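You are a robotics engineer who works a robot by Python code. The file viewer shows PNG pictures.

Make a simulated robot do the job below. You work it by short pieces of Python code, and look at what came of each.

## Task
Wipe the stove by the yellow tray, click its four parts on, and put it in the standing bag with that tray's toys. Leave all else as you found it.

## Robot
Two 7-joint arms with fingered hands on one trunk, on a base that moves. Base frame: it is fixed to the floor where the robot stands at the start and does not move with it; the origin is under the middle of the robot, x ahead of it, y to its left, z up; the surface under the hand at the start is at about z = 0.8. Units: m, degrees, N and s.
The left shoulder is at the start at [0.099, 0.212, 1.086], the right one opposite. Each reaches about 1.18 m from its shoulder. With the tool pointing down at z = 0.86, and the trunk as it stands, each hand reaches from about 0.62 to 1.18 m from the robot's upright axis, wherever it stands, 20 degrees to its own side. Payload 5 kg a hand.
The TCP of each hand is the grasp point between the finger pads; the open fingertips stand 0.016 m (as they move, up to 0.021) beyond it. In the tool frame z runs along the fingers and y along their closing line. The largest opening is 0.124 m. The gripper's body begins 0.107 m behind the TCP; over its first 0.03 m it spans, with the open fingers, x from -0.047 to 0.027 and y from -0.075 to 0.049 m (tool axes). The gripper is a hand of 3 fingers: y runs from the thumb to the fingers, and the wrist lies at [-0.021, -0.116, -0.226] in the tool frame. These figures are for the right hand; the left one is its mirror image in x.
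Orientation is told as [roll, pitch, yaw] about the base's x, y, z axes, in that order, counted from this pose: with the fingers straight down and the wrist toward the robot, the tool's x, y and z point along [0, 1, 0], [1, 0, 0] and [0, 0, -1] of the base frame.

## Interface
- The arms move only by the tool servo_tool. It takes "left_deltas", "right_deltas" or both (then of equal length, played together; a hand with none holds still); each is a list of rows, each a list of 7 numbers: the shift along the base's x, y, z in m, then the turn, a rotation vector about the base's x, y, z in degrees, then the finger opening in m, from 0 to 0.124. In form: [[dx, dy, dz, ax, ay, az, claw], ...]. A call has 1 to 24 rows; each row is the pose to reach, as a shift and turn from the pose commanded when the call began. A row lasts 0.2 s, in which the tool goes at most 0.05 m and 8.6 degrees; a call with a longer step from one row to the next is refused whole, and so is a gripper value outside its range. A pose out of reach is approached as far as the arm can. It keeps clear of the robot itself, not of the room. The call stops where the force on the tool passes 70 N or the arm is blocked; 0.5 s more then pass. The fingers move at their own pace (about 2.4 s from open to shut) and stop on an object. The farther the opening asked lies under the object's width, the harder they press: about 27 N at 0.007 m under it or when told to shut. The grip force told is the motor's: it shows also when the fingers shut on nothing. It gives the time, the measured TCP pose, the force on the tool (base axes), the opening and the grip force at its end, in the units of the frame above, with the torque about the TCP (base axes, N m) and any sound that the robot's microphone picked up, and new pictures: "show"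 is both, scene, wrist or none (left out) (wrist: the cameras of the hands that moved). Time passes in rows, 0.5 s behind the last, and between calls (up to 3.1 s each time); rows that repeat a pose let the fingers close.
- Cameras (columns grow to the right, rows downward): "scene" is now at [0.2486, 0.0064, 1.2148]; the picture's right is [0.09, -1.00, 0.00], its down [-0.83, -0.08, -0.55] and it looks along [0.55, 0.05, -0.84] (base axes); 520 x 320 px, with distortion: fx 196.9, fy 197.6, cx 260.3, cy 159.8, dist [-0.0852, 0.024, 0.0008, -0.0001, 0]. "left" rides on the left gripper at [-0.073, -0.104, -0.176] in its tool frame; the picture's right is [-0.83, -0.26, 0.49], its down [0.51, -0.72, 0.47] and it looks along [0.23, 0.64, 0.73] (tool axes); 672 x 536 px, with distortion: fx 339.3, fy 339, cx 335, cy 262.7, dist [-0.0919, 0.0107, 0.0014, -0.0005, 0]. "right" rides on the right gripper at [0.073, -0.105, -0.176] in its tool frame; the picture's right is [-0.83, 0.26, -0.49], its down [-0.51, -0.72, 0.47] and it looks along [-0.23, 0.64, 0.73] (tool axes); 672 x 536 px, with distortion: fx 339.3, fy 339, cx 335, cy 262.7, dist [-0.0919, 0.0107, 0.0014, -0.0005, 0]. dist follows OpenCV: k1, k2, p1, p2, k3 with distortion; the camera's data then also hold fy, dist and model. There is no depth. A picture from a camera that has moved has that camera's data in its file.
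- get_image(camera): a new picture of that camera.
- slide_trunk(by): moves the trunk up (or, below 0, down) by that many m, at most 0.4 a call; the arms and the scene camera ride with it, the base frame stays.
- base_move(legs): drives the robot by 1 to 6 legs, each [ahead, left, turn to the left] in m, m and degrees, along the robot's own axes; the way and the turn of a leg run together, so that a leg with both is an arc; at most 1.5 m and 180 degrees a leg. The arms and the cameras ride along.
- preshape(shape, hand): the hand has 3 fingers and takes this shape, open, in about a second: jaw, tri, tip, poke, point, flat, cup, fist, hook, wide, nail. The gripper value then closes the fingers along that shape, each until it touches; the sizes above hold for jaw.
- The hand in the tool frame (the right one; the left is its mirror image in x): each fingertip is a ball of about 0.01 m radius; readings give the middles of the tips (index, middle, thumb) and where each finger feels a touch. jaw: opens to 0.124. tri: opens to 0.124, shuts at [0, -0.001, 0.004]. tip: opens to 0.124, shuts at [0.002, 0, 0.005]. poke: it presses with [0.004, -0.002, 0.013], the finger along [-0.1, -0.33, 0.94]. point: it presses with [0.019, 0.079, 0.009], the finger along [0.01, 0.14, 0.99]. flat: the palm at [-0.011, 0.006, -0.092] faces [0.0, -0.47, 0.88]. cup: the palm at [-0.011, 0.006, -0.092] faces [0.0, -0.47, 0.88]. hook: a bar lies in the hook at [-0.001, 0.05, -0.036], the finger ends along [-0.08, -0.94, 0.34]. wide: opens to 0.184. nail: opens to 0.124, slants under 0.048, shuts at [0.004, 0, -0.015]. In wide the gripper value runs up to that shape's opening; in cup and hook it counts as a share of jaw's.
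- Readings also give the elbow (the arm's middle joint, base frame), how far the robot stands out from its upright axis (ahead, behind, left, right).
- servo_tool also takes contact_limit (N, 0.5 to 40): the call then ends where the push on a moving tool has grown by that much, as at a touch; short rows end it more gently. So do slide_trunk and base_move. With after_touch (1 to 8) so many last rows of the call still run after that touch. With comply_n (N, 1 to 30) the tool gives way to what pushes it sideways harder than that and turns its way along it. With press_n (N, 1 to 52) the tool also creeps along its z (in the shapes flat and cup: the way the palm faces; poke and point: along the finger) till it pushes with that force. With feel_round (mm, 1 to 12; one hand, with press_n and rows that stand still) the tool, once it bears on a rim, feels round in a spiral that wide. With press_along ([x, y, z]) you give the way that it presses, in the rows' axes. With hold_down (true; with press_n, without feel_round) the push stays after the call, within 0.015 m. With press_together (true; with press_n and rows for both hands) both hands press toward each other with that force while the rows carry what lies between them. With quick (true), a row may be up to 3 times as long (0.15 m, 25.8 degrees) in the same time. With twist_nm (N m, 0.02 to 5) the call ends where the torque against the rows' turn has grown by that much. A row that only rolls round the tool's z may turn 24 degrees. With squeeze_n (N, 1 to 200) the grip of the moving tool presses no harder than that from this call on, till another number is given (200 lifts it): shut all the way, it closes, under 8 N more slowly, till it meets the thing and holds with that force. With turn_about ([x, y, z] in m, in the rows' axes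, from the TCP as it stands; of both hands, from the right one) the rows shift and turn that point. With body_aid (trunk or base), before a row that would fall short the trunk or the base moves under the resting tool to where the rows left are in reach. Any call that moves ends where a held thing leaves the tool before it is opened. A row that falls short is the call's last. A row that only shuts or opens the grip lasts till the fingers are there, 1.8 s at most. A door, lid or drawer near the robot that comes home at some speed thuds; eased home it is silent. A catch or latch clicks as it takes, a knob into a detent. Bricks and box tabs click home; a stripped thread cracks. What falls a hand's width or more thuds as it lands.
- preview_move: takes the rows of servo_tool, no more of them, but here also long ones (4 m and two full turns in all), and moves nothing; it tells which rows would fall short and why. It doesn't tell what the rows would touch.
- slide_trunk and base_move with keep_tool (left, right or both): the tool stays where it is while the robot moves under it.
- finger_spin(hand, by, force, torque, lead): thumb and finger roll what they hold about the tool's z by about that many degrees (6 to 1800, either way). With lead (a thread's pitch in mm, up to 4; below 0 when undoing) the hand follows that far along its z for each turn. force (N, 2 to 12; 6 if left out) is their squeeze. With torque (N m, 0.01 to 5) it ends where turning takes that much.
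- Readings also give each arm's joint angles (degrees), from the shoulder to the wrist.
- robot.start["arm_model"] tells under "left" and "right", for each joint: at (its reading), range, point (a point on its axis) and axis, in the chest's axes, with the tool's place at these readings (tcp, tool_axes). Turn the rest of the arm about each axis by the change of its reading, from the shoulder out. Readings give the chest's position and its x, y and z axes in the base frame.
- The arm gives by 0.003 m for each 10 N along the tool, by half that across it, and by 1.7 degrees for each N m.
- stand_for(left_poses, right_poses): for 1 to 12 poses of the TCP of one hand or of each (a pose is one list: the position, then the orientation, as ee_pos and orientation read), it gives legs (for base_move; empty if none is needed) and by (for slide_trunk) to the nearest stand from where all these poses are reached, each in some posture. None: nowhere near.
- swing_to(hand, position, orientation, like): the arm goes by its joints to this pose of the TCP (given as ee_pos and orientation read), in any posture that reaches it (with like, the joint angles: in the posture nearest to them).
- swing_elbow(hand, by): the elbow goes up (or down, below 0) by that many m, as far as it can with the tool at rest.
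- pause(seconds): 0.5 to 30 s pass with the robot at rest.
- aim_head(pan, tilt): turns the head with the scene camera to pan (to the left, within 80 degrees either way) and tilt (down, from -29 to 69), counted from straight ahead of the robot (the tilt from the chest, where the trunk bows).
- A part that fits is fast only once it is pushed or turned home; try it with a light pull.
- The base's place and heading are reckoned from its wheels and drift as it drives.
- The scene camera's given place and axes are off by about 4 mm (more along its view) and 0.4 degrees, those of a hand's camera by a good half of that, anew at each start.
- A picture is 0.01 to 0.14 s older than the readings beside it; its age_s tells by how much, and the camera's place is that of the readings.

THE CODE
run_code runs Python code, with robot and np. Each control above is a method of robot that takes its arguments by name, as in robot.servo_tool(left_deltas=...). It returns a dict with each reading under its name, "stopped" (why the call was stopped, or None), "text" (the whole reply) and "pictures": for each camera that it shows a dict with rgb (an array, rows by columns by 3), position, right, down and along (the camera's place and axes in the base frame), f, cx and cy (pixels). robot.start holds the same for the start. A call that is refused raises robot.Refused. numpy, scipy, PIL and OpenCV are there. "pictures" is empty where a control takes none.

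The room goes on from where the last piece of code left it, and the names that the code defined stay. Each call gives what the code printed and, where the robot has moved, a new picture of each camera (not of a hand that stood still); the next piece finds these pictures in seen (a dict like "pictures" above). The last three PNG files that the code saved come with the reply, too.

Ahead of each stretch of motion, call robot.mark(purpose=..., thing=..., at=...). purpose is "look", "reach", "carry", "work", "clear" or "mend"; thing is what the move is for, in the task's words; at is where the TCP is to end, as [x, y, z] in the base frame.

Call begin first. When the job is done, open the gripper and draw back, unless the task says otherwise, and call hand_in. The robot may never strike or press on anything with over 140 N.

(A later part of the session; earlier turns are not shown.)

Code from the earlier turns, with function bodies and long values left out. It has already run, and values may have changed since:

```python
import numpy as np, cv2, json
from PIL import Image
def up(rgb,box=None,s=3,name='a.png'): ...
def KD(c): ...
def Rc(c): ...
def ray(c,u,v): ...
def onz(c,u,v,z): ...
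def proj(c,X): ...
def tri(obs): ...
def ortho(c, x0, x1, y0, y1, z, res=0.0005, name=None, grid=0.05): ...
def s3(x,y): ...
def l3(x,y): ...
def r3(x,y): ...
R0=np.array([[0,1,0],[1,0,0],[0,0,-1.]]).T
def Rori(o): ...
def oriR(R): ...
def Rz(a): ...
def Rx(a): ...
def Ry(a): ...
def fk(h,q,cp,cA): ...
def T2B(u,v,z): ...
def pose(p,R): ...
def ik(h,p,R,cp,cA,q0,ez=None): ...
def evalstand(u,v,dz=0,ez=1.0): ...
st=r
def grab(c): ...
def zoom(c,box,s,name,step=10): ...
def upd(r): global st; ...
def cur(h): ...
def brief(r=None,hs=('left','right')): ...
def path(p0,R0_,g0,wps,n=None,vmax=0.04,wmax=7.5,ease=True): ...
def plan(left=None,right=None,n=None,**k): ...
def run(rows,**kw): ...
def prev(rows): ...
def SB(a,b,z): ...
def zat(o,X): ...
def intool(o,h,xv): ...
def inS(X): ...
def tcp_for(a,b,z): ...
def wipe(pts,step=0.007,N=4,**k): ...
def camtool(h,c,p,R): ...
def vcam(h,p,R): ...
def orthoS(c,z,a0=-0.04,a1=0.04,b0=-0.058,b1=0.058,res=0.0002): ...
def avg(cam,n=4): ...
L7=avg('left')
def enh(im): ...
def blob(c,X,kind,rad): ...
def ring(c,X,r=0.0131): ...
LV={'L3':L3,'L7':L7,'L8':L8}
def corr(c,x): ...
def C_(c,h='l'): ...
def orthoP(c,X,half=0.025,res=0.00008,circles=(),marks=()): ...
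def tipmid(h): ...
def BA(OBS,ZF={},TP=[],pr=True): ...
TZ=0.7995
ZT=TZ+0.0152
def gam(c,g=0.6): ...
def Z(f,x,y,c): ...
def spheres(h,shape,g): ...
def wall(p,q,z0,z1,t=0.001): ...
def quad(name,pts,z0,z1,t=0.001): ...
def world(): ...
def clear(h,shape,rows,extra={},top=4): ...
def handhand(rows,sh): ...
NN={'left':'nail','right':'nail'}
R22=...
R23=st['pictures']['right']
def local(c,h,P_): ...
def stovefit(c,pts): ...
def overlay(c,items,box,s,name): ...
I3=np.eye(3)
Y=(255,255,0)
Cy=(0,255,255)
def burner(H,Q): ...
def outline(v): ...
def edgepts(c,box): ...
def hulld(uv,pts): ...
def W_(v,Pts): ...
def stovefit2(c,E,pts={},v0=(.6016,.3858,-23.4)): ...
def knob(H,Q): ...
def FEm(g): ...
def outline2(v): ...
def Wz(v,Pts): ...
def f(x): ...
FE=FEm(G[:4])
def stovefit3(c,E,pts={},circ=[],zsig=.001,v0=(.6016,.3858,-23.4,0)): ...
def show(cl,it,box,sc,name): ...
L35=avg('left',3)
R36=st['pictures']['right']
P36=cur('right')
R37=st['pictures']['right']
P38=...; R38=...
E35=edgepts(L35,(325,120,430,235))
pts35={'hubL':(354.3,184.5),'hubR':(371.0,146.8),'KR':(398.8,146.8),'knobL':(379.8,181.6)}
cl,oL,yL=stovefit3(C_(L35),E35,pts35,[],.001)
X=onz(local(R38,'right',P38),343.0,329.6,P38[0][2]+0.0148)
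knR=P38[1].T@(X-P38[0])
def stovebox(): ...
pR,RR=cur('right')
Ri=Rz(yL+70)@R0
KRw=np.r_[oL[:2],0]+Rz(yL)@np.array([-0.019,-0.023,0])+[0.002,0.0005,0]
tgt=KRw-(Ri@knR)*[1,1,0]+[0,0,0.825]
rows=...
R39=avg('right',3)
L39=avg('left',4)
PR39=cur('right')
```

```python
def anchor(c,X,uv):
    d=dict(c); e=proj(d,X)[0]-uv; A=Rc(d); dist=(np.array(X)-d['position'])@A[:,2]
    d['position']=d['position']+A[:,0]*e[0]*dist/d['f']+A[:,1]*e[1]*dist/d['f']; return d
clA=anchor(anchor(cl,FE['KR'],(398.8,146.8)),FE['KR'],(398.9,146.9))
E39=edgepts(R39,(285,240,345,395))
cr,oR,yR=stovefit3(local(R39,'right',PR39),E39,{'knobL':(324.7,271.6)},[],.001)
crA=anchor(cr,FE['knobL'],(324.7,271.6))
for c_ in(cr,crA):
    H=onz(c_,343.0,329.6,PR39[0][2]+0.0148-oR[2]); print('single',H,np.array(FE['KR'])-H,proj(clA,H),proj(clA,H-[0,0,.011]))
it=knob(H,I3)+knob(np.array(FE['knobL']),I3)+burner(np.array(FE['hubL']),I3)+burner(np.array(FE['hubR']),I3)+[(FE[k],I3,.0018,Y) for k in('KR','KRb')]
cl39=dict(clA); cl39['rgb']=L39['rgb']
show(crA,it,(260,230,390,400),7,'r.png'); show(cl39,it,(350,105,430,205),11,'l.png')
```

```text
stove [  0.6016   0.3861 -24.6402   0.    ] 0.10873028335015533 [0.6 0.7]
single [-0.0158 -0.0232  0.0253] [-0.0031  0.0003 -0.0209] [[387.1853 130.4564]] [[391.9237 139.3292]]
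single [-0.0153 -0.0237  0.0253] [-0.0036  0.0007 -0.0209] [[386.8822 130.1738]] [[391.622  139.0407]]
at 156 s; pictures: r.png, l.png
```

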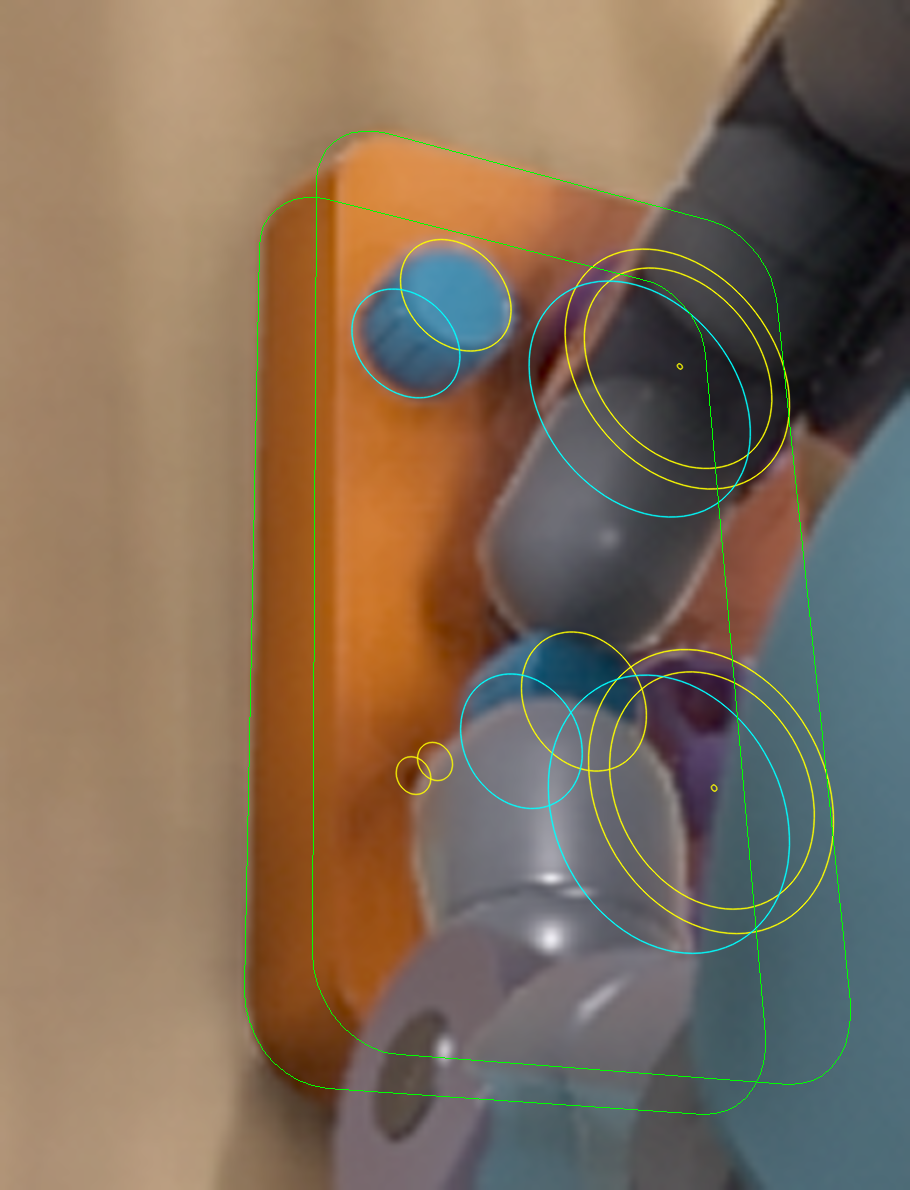

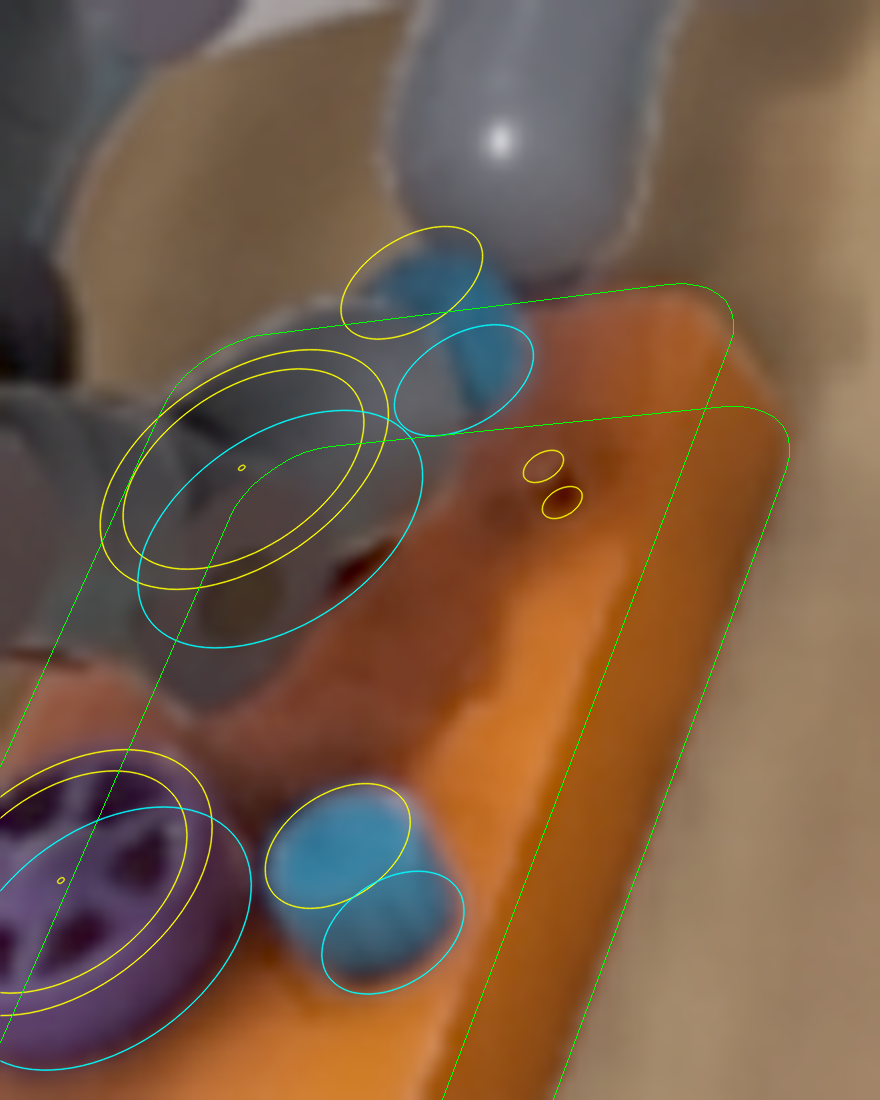

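```python
d=Rz(yR)@np.array([-0.0034,0.0007,0])
r=run({'right_deltas':[[float(d[0]*t),float(d[1]*t),z,0,0,0,0.0] for t,z in((.6,-0.002),(1,-0.005),(1,-0.0075))]},show='wrist'); brief(hs=('right',))
R40=avg('right',3); L40=avg('left',4); PR40=cur('right')
E40=edgepts(R40,(285,235,345,395))
cr,oR,yR=stovefit3(local(R40,'right',PR40),E40,{},[],.0005)
H=onz(cr,343.0,329.6,PR40[0][2]+0.0143-oR[2]); print('single',H,np.array(FE['KR'])-H)
def knob(H,Q): return [(H,Q,.0056,Y),(H-Q[:,2]*.0105,Q,.0059,Cy)]
FE['knobL']=(FE['KL'][0],FE['KL'][1],.0105)
it=knob(H,I3)+knob(np.array(FE['knobL']),I3)+burner(np.array(FE['hubL']),I3)+burner(np.array(FE['hubR']),I3)+[(FE[k],I3,.0018,Y) for k in('KR','KRb')]
cl39['rgb']=L40['rgb']
show(cr,it,(280,230,390,400),7,'r.png'); show(cl39,it,(350,105,430,205),11,'l.png')
```

```text
t 156.8 stopped: None
  right [0.5774, 0.373, 0.8188] [0.1, 0.2, 45.5] F [0.0, 0.2, -0.7] T [0.0, 0.03, 0.01] op 0.0063 g 5.6 elb [0.2597, -0.0703, 0.9403]
  * right_touch : [[0.0032, 0.0042, -0.0127], None, [0.0021, -0.0092, -0.0153]]
  * right joints allow a turn about the tool's z of : [140.0, -190.0]
stove [  0.6011   0.3856 -24.6871  -0.    ] 0.10549412235477007 []
single [-0.02   -0.0224  0.0184] [ 0.001  -0.0005 -0.0141]
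at 157 s; pictures: scene, right, r.png, l.png
```

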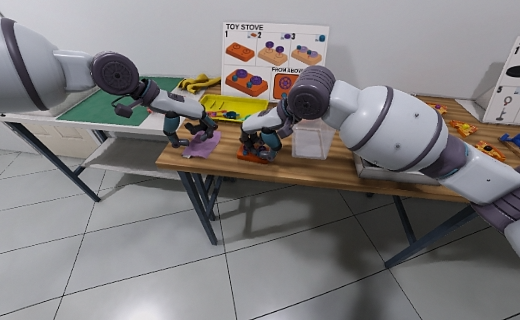

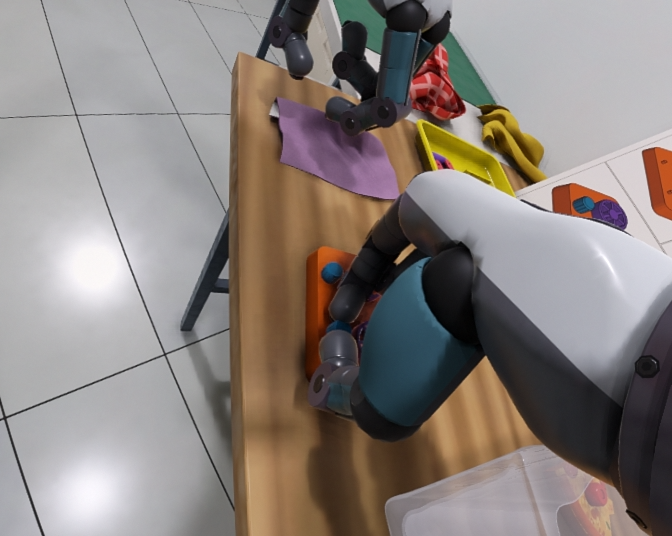

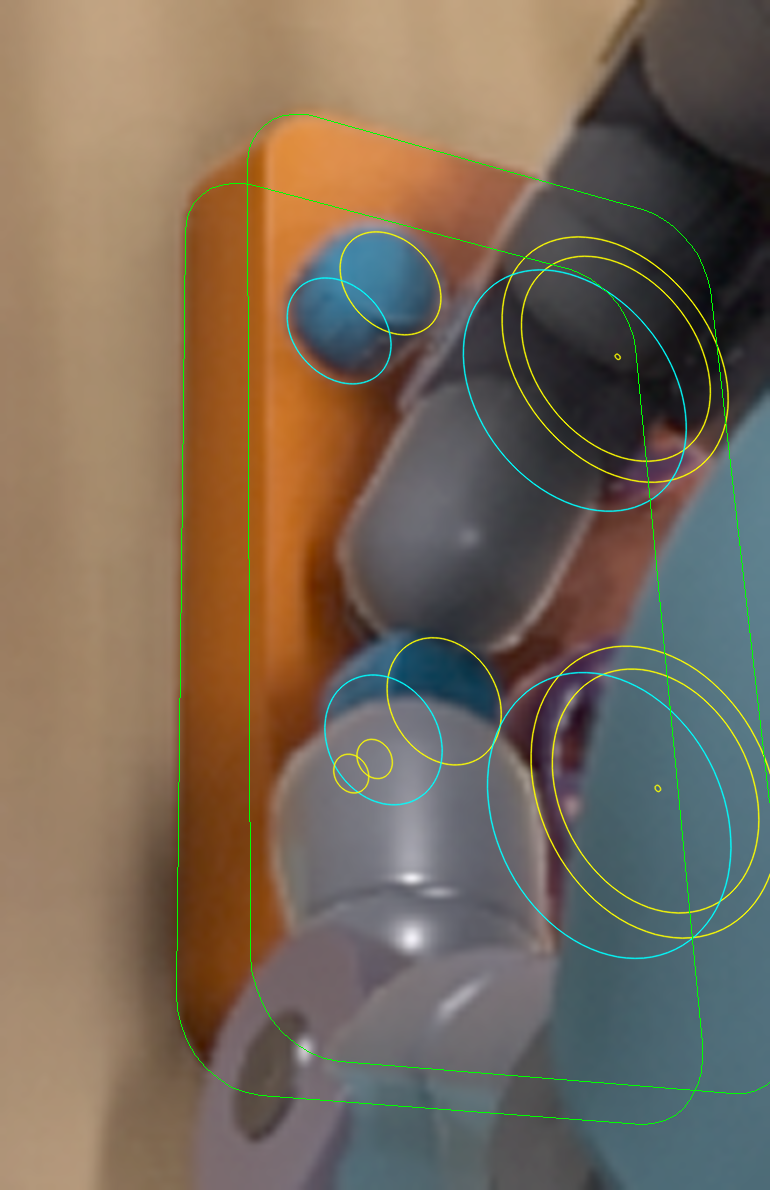

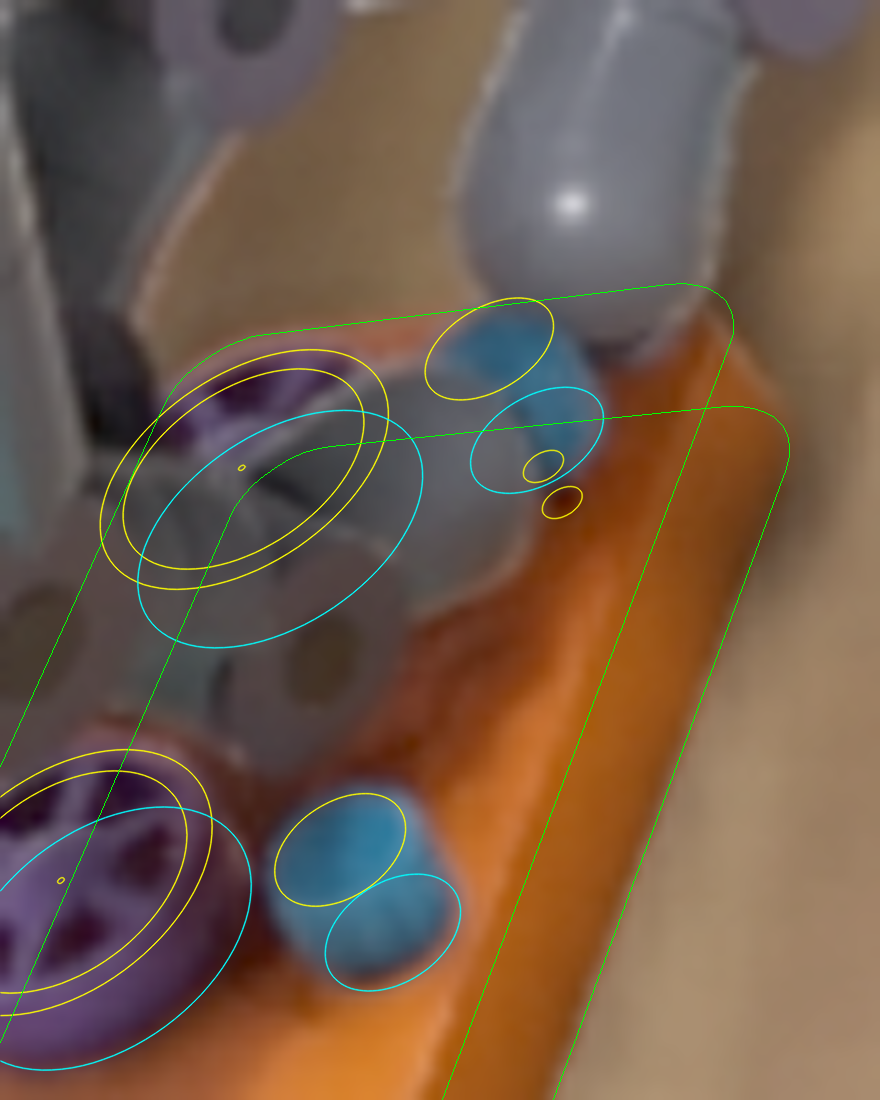

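```python
robot.mark(purpose="work", thing="second knob (click on the stove)", at=[0.578,0.3725,0.81])
d=Rz(yR)@np.array([0.0011,-0.0002,0])
rows=[[float(d[0]),float(d[1]),z,0,0,0,0.0] for z in(-0.001,-0.0025,-0.004,-0.0053,-0.0066,-0.008,-0.0095)]
r=run({'right_deltas':rows},contact_limit=6,show='wrist'); brief(hs=('right',))
R41=avg('right',2); L41=avg('left',3); PR41=cur('right')
zoom(gam(R41),(280,230,390,400),7,'r.png');
zoom(gam(L41),(335,105,435,225),8,'l.png');
```

```text
t 158.7 stopped: None
  right [0.579, 0.3728, 0.8095] [0.1, 0.1, 45.5] F [0.7, -0.1, 3.3] T [0.01, -0.03, 0.0] op 0.0071 g 5.5 elb [0.2593, -0.0729, 0.9355]
  * right_touch : [[0.0052, 0.0048, -0.009], None, [0.0019, -0.0093, -0.0144]]
  * right joints allow a turn about the tool's z of : [140.0, -190.0]
  * heard : snap
at 159 s; pictures: scene, right, r.png, l.png
```

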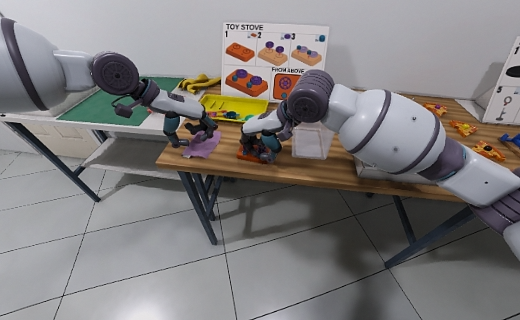

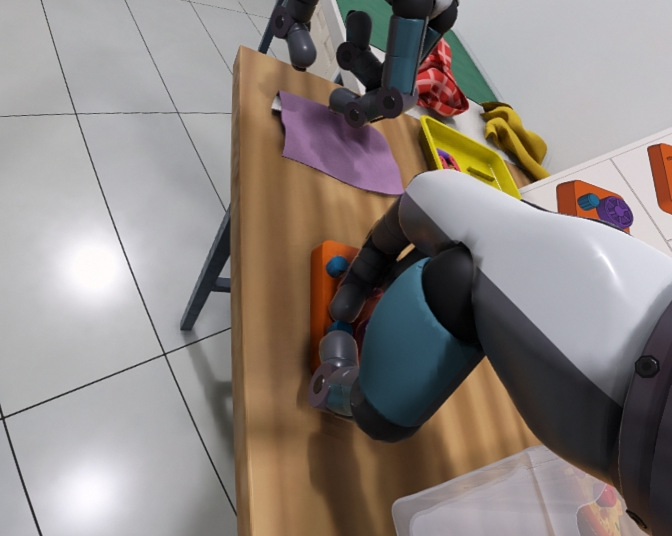

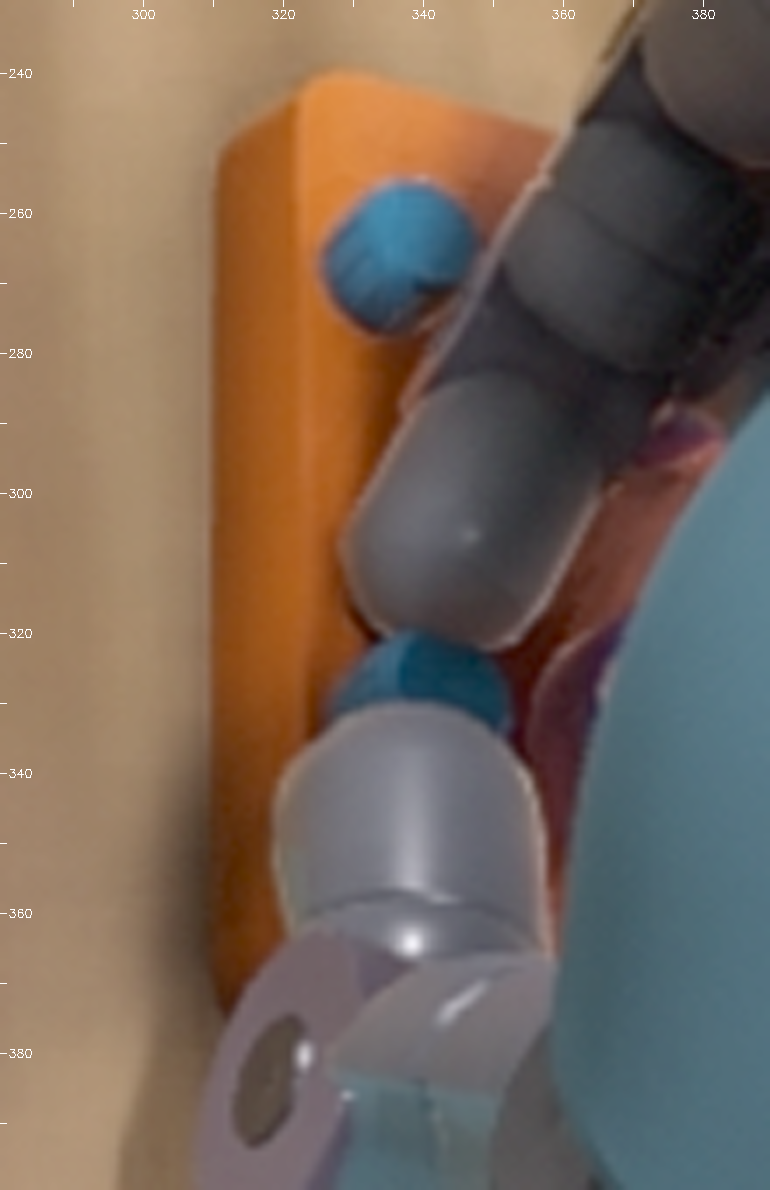

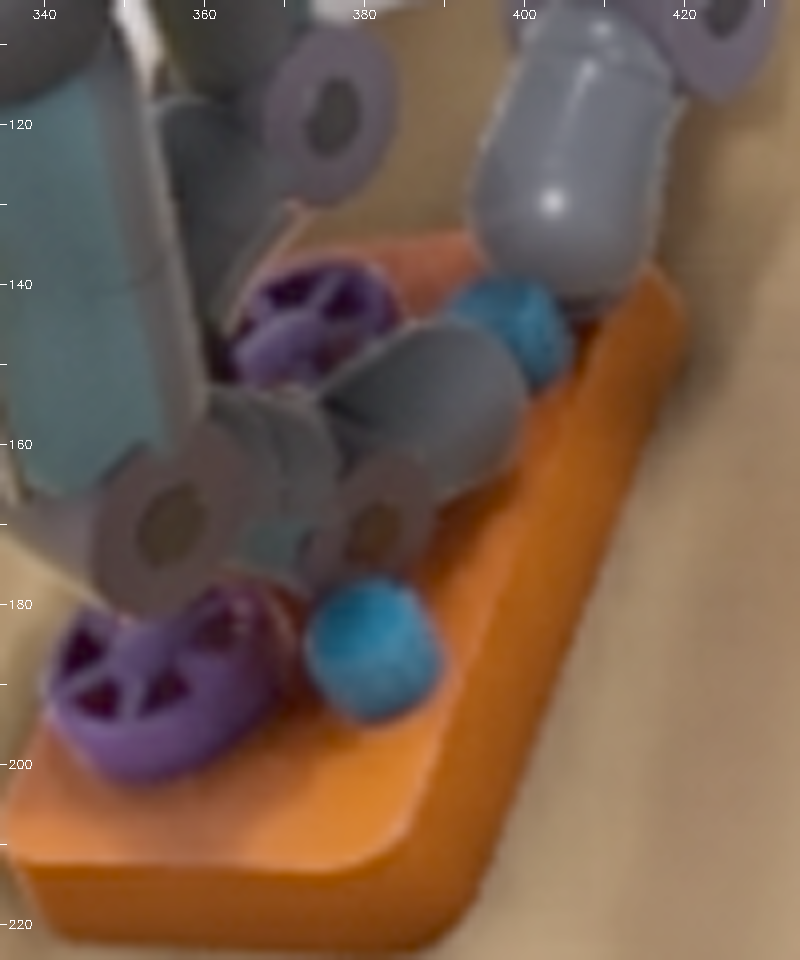

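```python
za=zoom(gam(R23,.8),(100,100,340,360),4,'a.png')
zb=zoom(gam(R22,.8),(100,0,400,320),3,'b.png')
zc=zoom(gam(L35,.8),(230,0,430,150),6,'c.png')
```

```text
at 159 s; pictures: a.png, b.png, c.png
```

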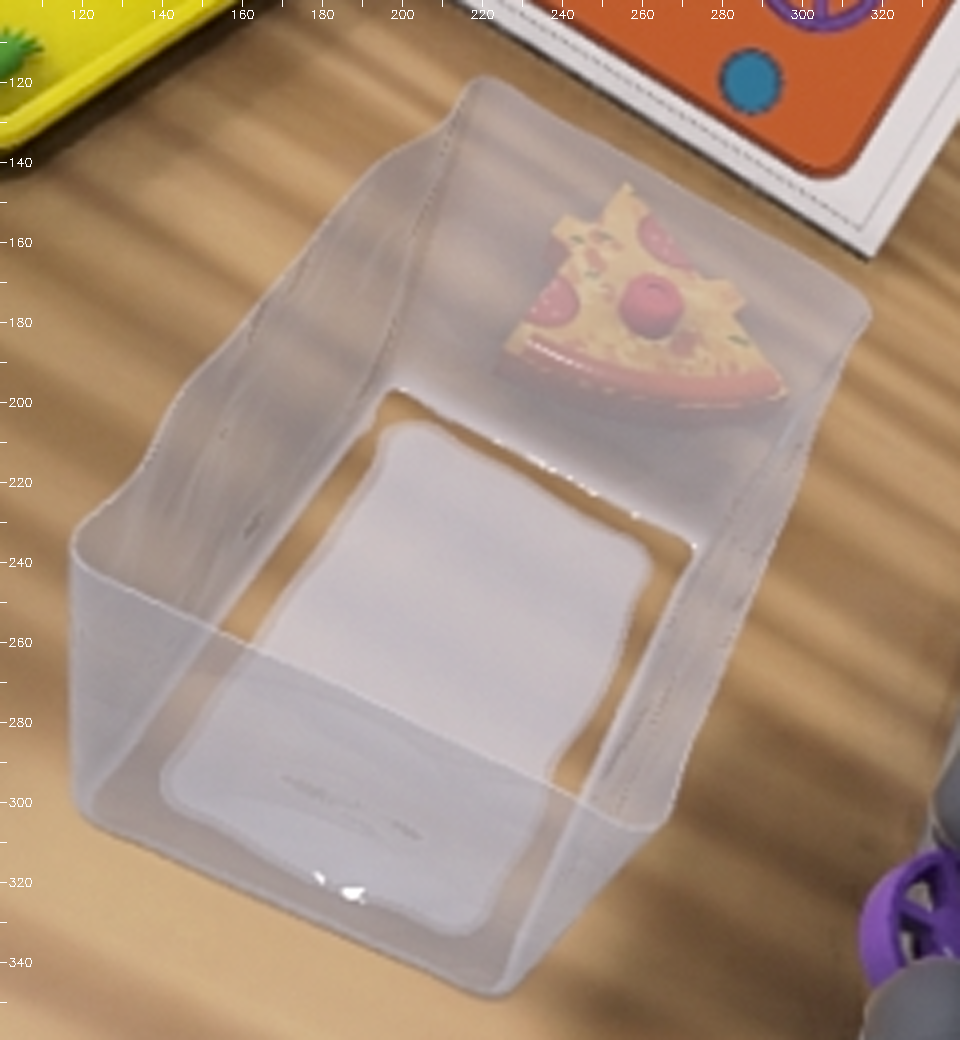

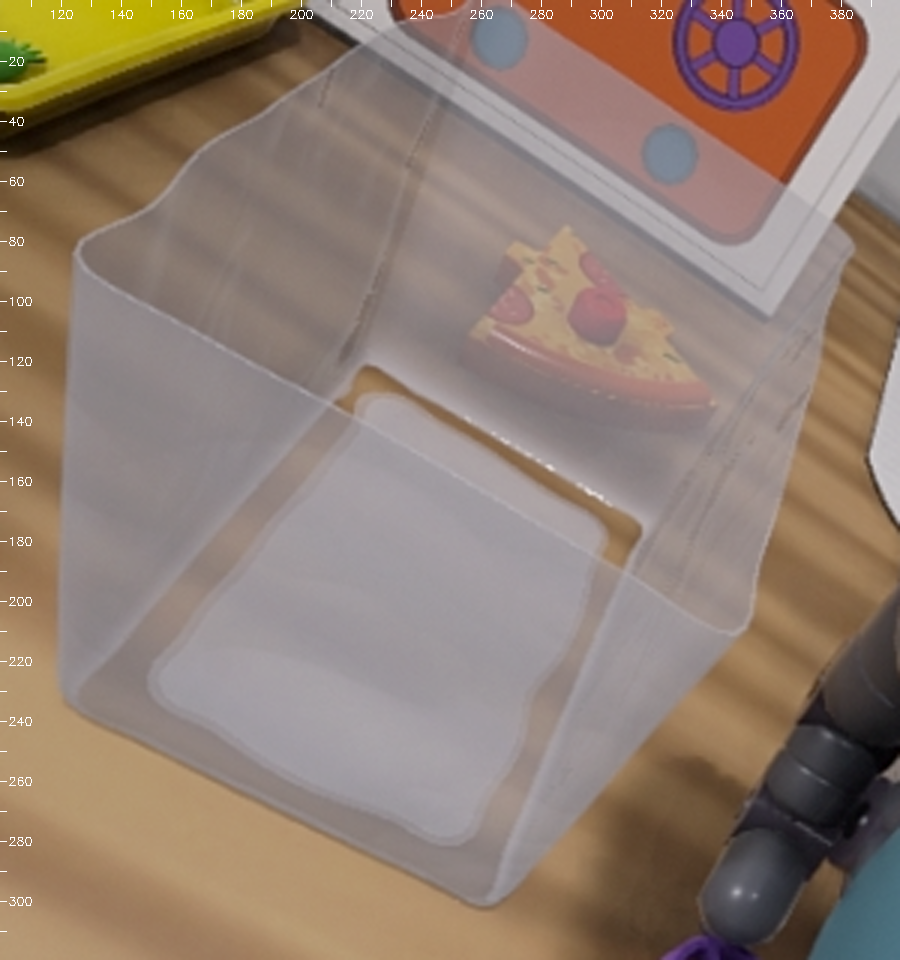

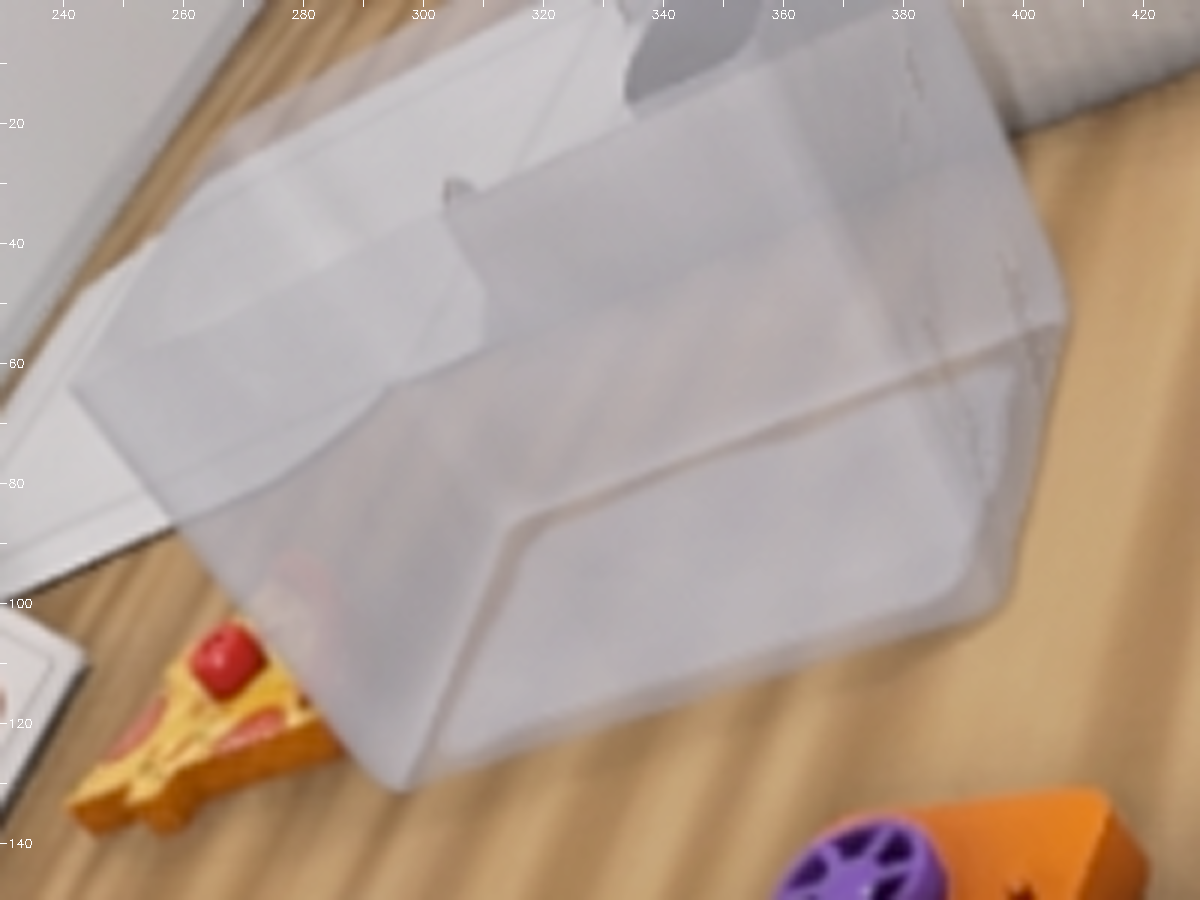

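```python
ra=C_(R23,'r'); rb=C_(R22,'r'); lc=C_(L35)
top={'NL':tri([Z(za,66,553,ra),Z(zb,68,255,rb)]),'NR':tri([Z(za,660,836,ra),Z(zb,743,640,rb)]),'FR':tri([Z(za,878,308,ra),Z(zb,860,243,rb)]),'FL':tri([Z(za,478,68,ra),Z(zc,68,388,lc)])}
for k,v in top.items(): print(k,v)
for k,a in{'NL':(68,815),'NR':(507,1005),'FR':(703,540),'FL':(388,378)}.items(): print('bot',k,onz(*Z(za,*a,ra),TZ))
ortho(ra,0.52,0.76,0.09,0.32,0.913,0.0003,'a.png',0.02); ortho(ra,0.52,0.76,0.09,0.32,TZ+.002,0.0003,'b.png',0.02)
Image.fromarray(np.hstack([np.array(Image.open('a.png')),np.array(Image.open('b.png'))])).save('s.png')
# side view of the right hand at opening 0.096 (tool y-z plane)
c=C_(LV['W6']); ph=np.array([0.5847,0.3939,0.8122]); Rh=Rori([-65.8,0.1,66.9])
def planeview(c,p,R,xv,res=0.0003):
    Yv,Zv=np.meshgrid(np.arange(-0.11,0.11,res),np.arange(-0.17,0.03,res))
    X=p+(R@np.stack([np.full(Yv.size,xv),Yv.ravel(),Zv.ravel()])).T
    uv=proj(c,X).astype(np.float32); im=cv2.remap(gam(c)['rgb'],uv[:,0].reshape(Yv.shape),uv[:,1].reshape(Yv.shape),cv2.INTER_CUBIC)
    for y in np.arange(-0.1,0.101,0.02):
        q=int((y+.11)/res); cv2.line(im,(q,0),(q,im.shape[0]),(255,255,255),1); cv2.putText(im,'%.2f'%y,(q+2,12),0,.4,(255,255,0),1)
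    for z in np.arange(-0.16,0.021,0.02):
        q=int((z+.17)/res); cv2.line(im,(0,q),(im.shape[1],q),(255,255,255),1); cv2.putText(im,'%.2f'%z,(2,q-2),0,.4,(255,255,0),1)
    return im
Image.fromarray(np.hstack([planeview(c,ph,Rh,0.0),planeview(C_(L7),ph,Rh,0.0)])).save('l.png')
```

```text
NL (array([0.5691, 0.2724, 0.9115]), [0.0007, 0.0007])
NR (array([0.5444, 0.1729, 0.9097]), [0.0007, 0.0007])
FR (array([0.6899, 0.1324, 0.9106]), [0.0005, 0.0005])
FL (array([0.7159, 0.2331, 0.9103]), [0.0013, 0.0013])
bot NL [0.5715 0.2721 0.7995]
bot NR [0.5451 0.1714 0.7995]
bot FR [0.6928 0.1339 0.7995]
bot FL [0.7167 0.2313 0.7995]
at 159 s; pictures: b.png, s.png, l.png
```

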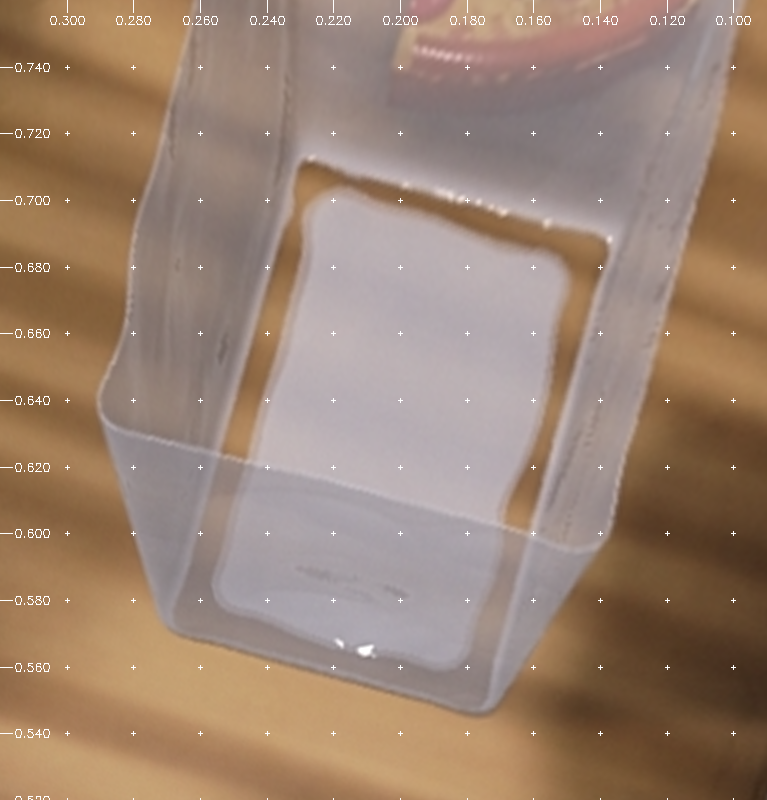

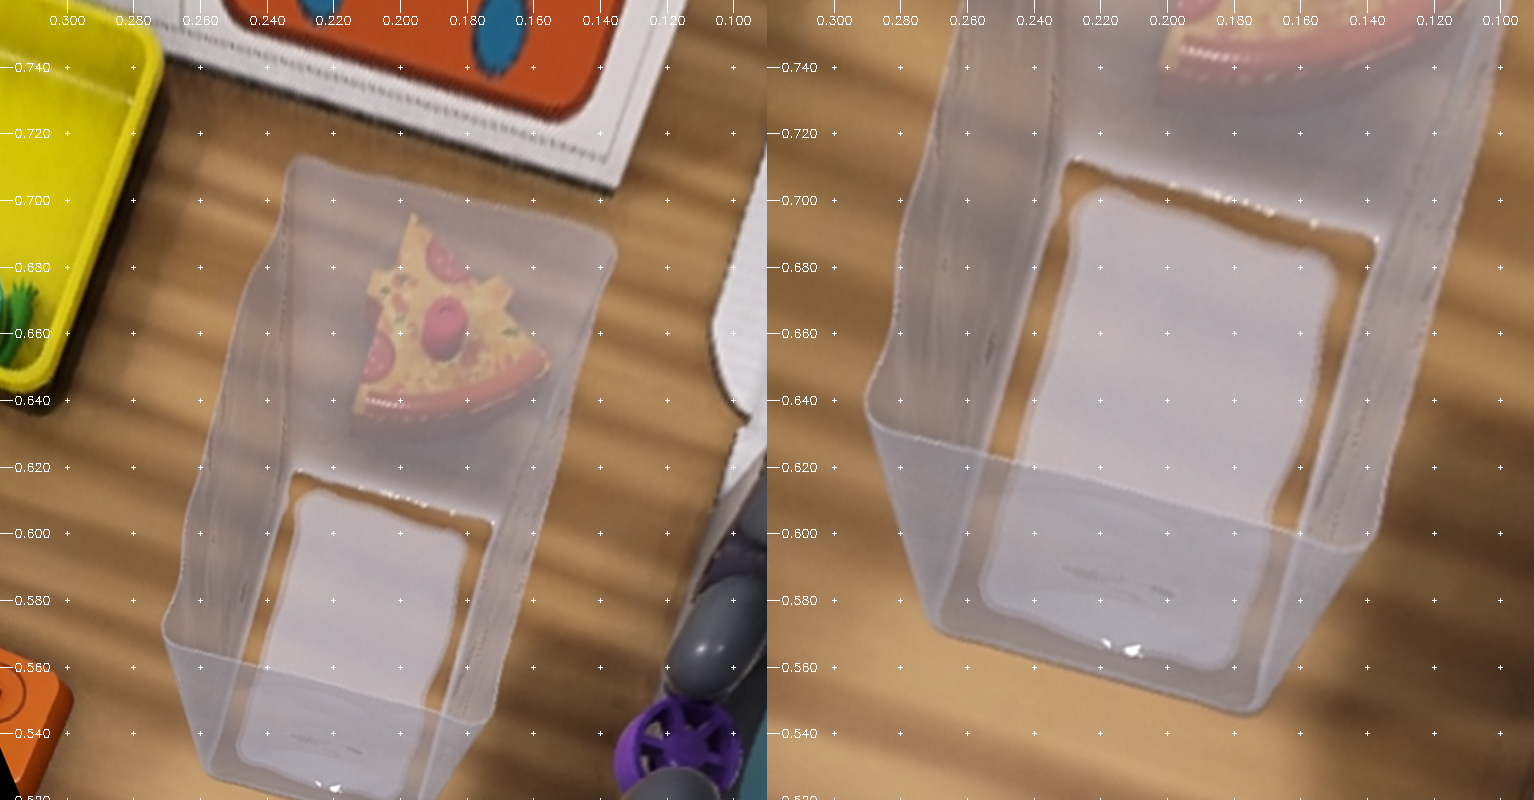

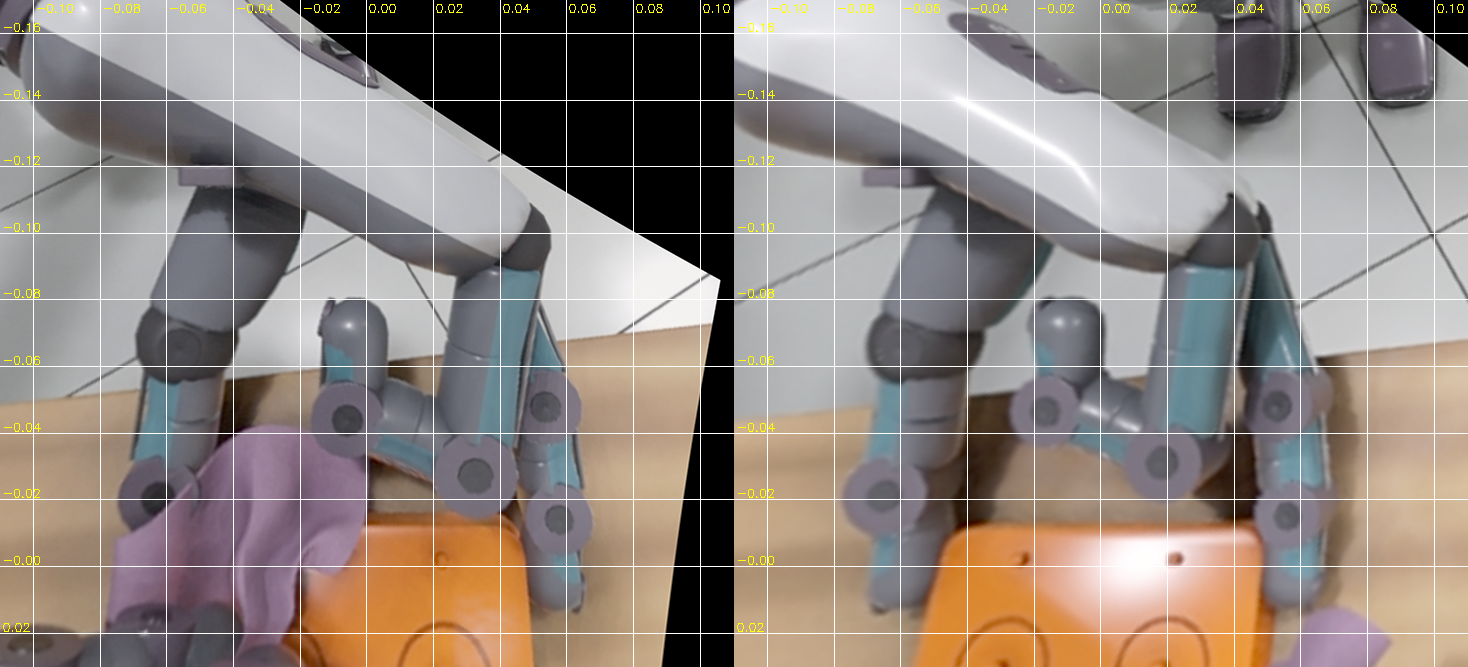

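```python
r=run({'right_deltas':[[0,0,z,0,0,0,0.0] for z in(0.001,0.005,0.010,0.013,0.013,0.013,0.013)]},squeeze_n=9,show='wrist'); brief(hs=('right',))
R42=avg('right',2); L42=avg('left',2); PR42=cur('right')
a=overlay(R41,[],(280,230,390,400),5,None); b=overlay(R42,[],(280,230,390,400),5,None); Image.fromarray(np.hstack([a,b])).save('r.png')
a=overlay(L41,[],(325,105,435,235),6,None); b=overlay(L42,[],(325,105,435,235),6,None); Image.fromarray(np.hstack([a,b])).save('l.png')
zoom(avg('scene',3),(220,120,300,180),12,'s.png');
```

```text
t 160.3 stopped: None
  right [0.5782, 0.3726, 0.8214] [0.1, 0.2, 45.5] F [-0.3, 0.2, -0.3] T [0.0, -0.03, 0.0] op 0.0057 g 4.4 elb [0.2578, -0.0715, 0.9398]
  * left_mean force : [-0.07, -0.01, 0.05]
  * right_mean force : [0.15, -0.25, -0.15]
  * right_touch : [[0.0027, 0.0044, -0.0137], None, [0.0025, -0.0073, -0.0148]]
  * right joints allow a turn about the tool's z of : [140.0, -190.0]
at 161 s; pictures: scene, right, r.png, l.png, s.png
```

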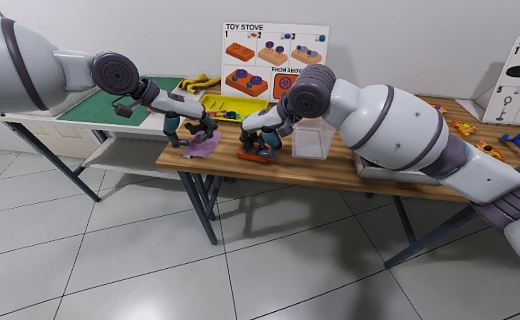

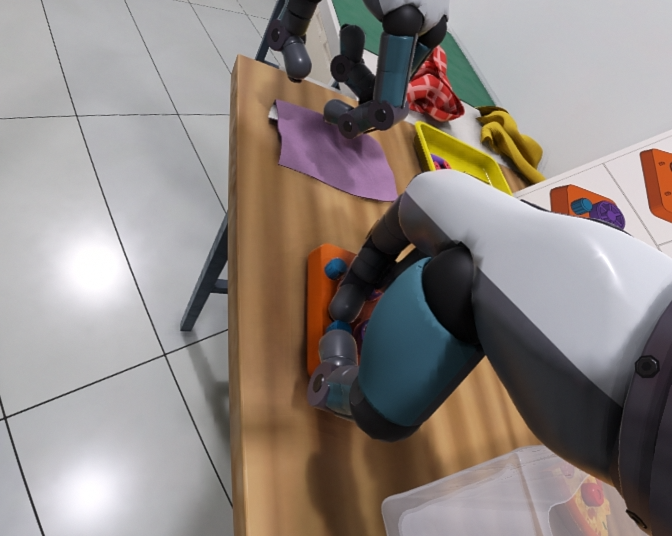

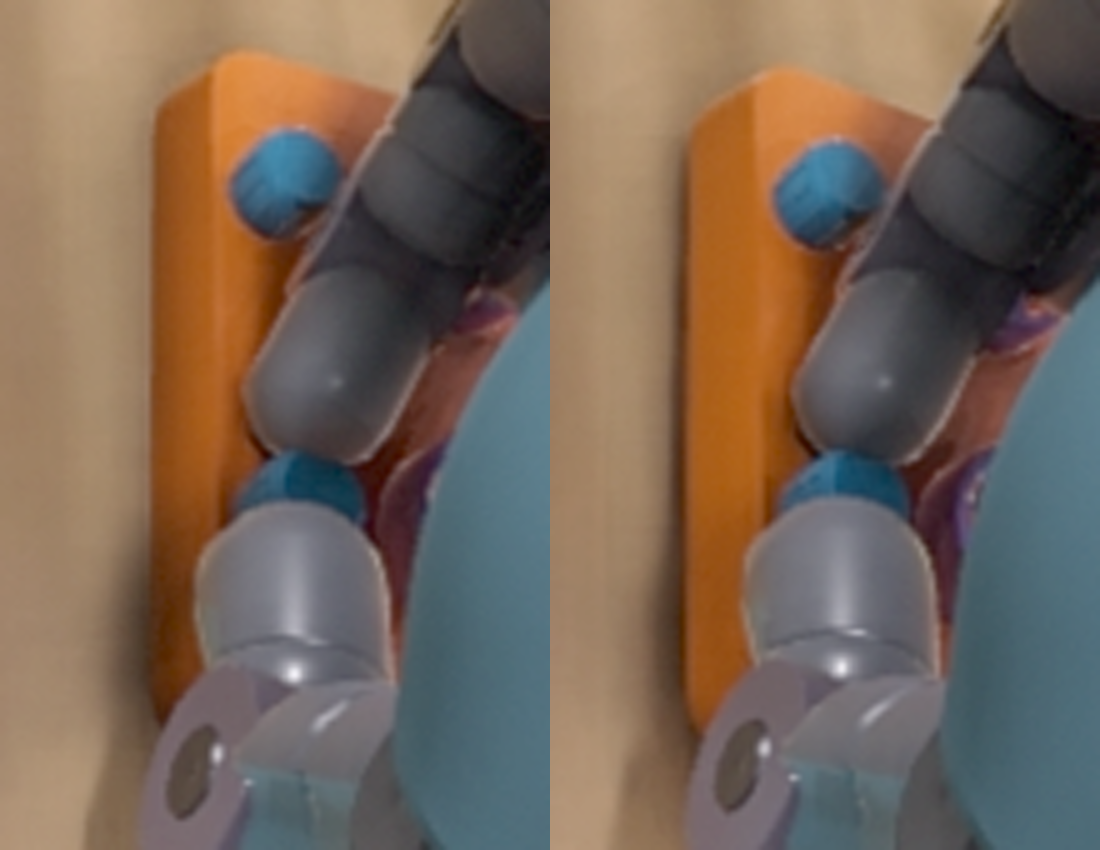

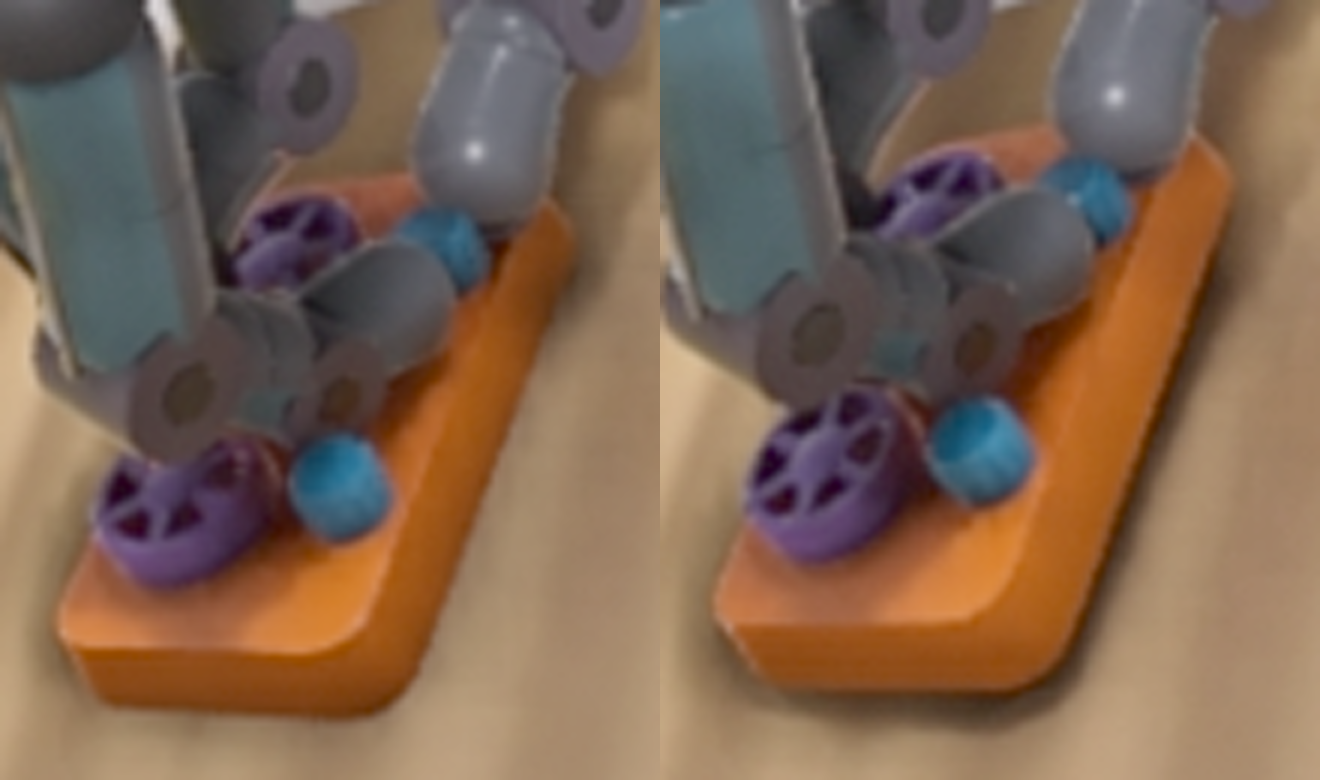

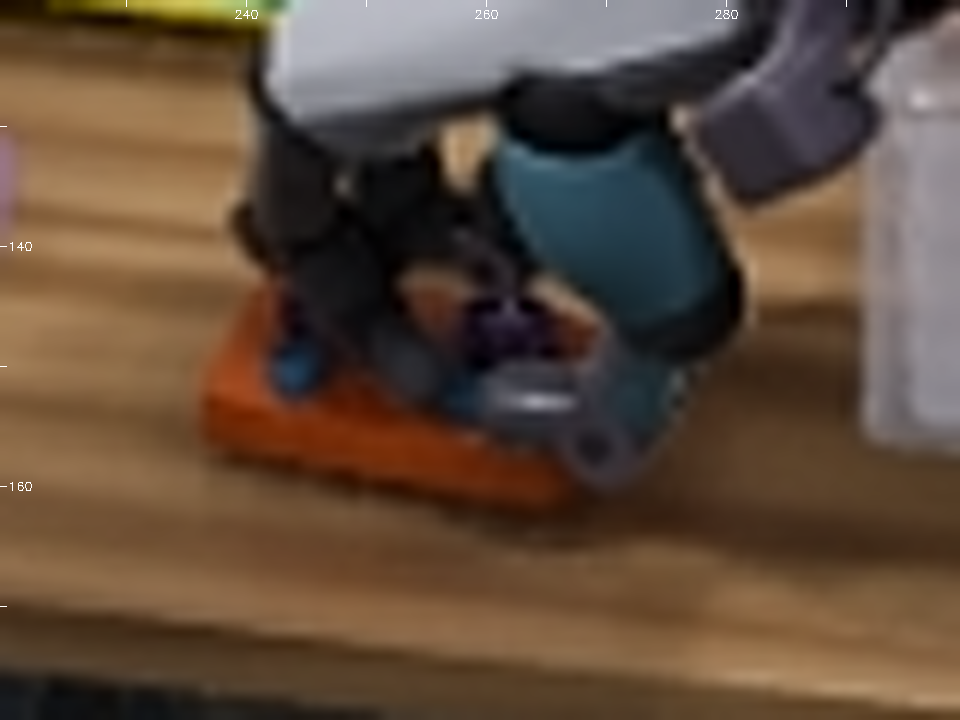

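```python
upd(robot.pause(seconds=2.5)); brief(hs=('right',))
R43=avg('right',2); L43=avg('left',2)
a=overlay(R42,[],(280,230,390,400),5,None); b=overlay(R43,[],(280,230,390,400),5,None); Image.fromarray(np.hstack([a,b])).save('r.png')
a=overlay(L42,[],(325,105,435,235),6,None); b=overlay(L43,[],(325,105,435,235),6,None); Image.fromarray(np.hstack([a,b])).save('l.png')
def flow(A,B,pts):
    g=lambda c: cv2.cvtColor(c['rgb'],cv2.COLOR_RGB2GRAY)
    q,_,_=cv2.calcOpticalFlowPyrLK(g(A),g(B),np.array(pts,np.float32).reshape(-1,1,2),None,winSize=(15,15),maxLevel=1); return (q[:,0]-pts).round(2).tolist()
print(flow(L42,L43,[(351,184),(378,180),(336,206),(417,130)]),flow(R42,R43,[(335,268),(326,246)]))
```

```text
t 163.0 stopped: None
  right [0.5782, 0.3726, 0.8213] [0.1, 0.2, 45.5] F [0.2, 0.1, -0.5] T [-0.03, 0.02, -0.01] op 0.0062 g 3.7 elb [0.2578, -0.0715, 0.9398]
  * left_mean force : [0.09, -0.1, 0.06]
  * right_mean force : [0.11, -0.14, -0.08]
  * right_touch : [[0.004, 0.0039, -0.0136], None, [0.0018, -0.0084, -0.0153]]
[[-0.01, 0.02], [0.18, -0.08], [-0.19, -0.33], [0.43, 0.04]] [[-0.08, -0.28], [0.86, -0.31]]
at 163 s; pictures: scene, r.png, l.png
```

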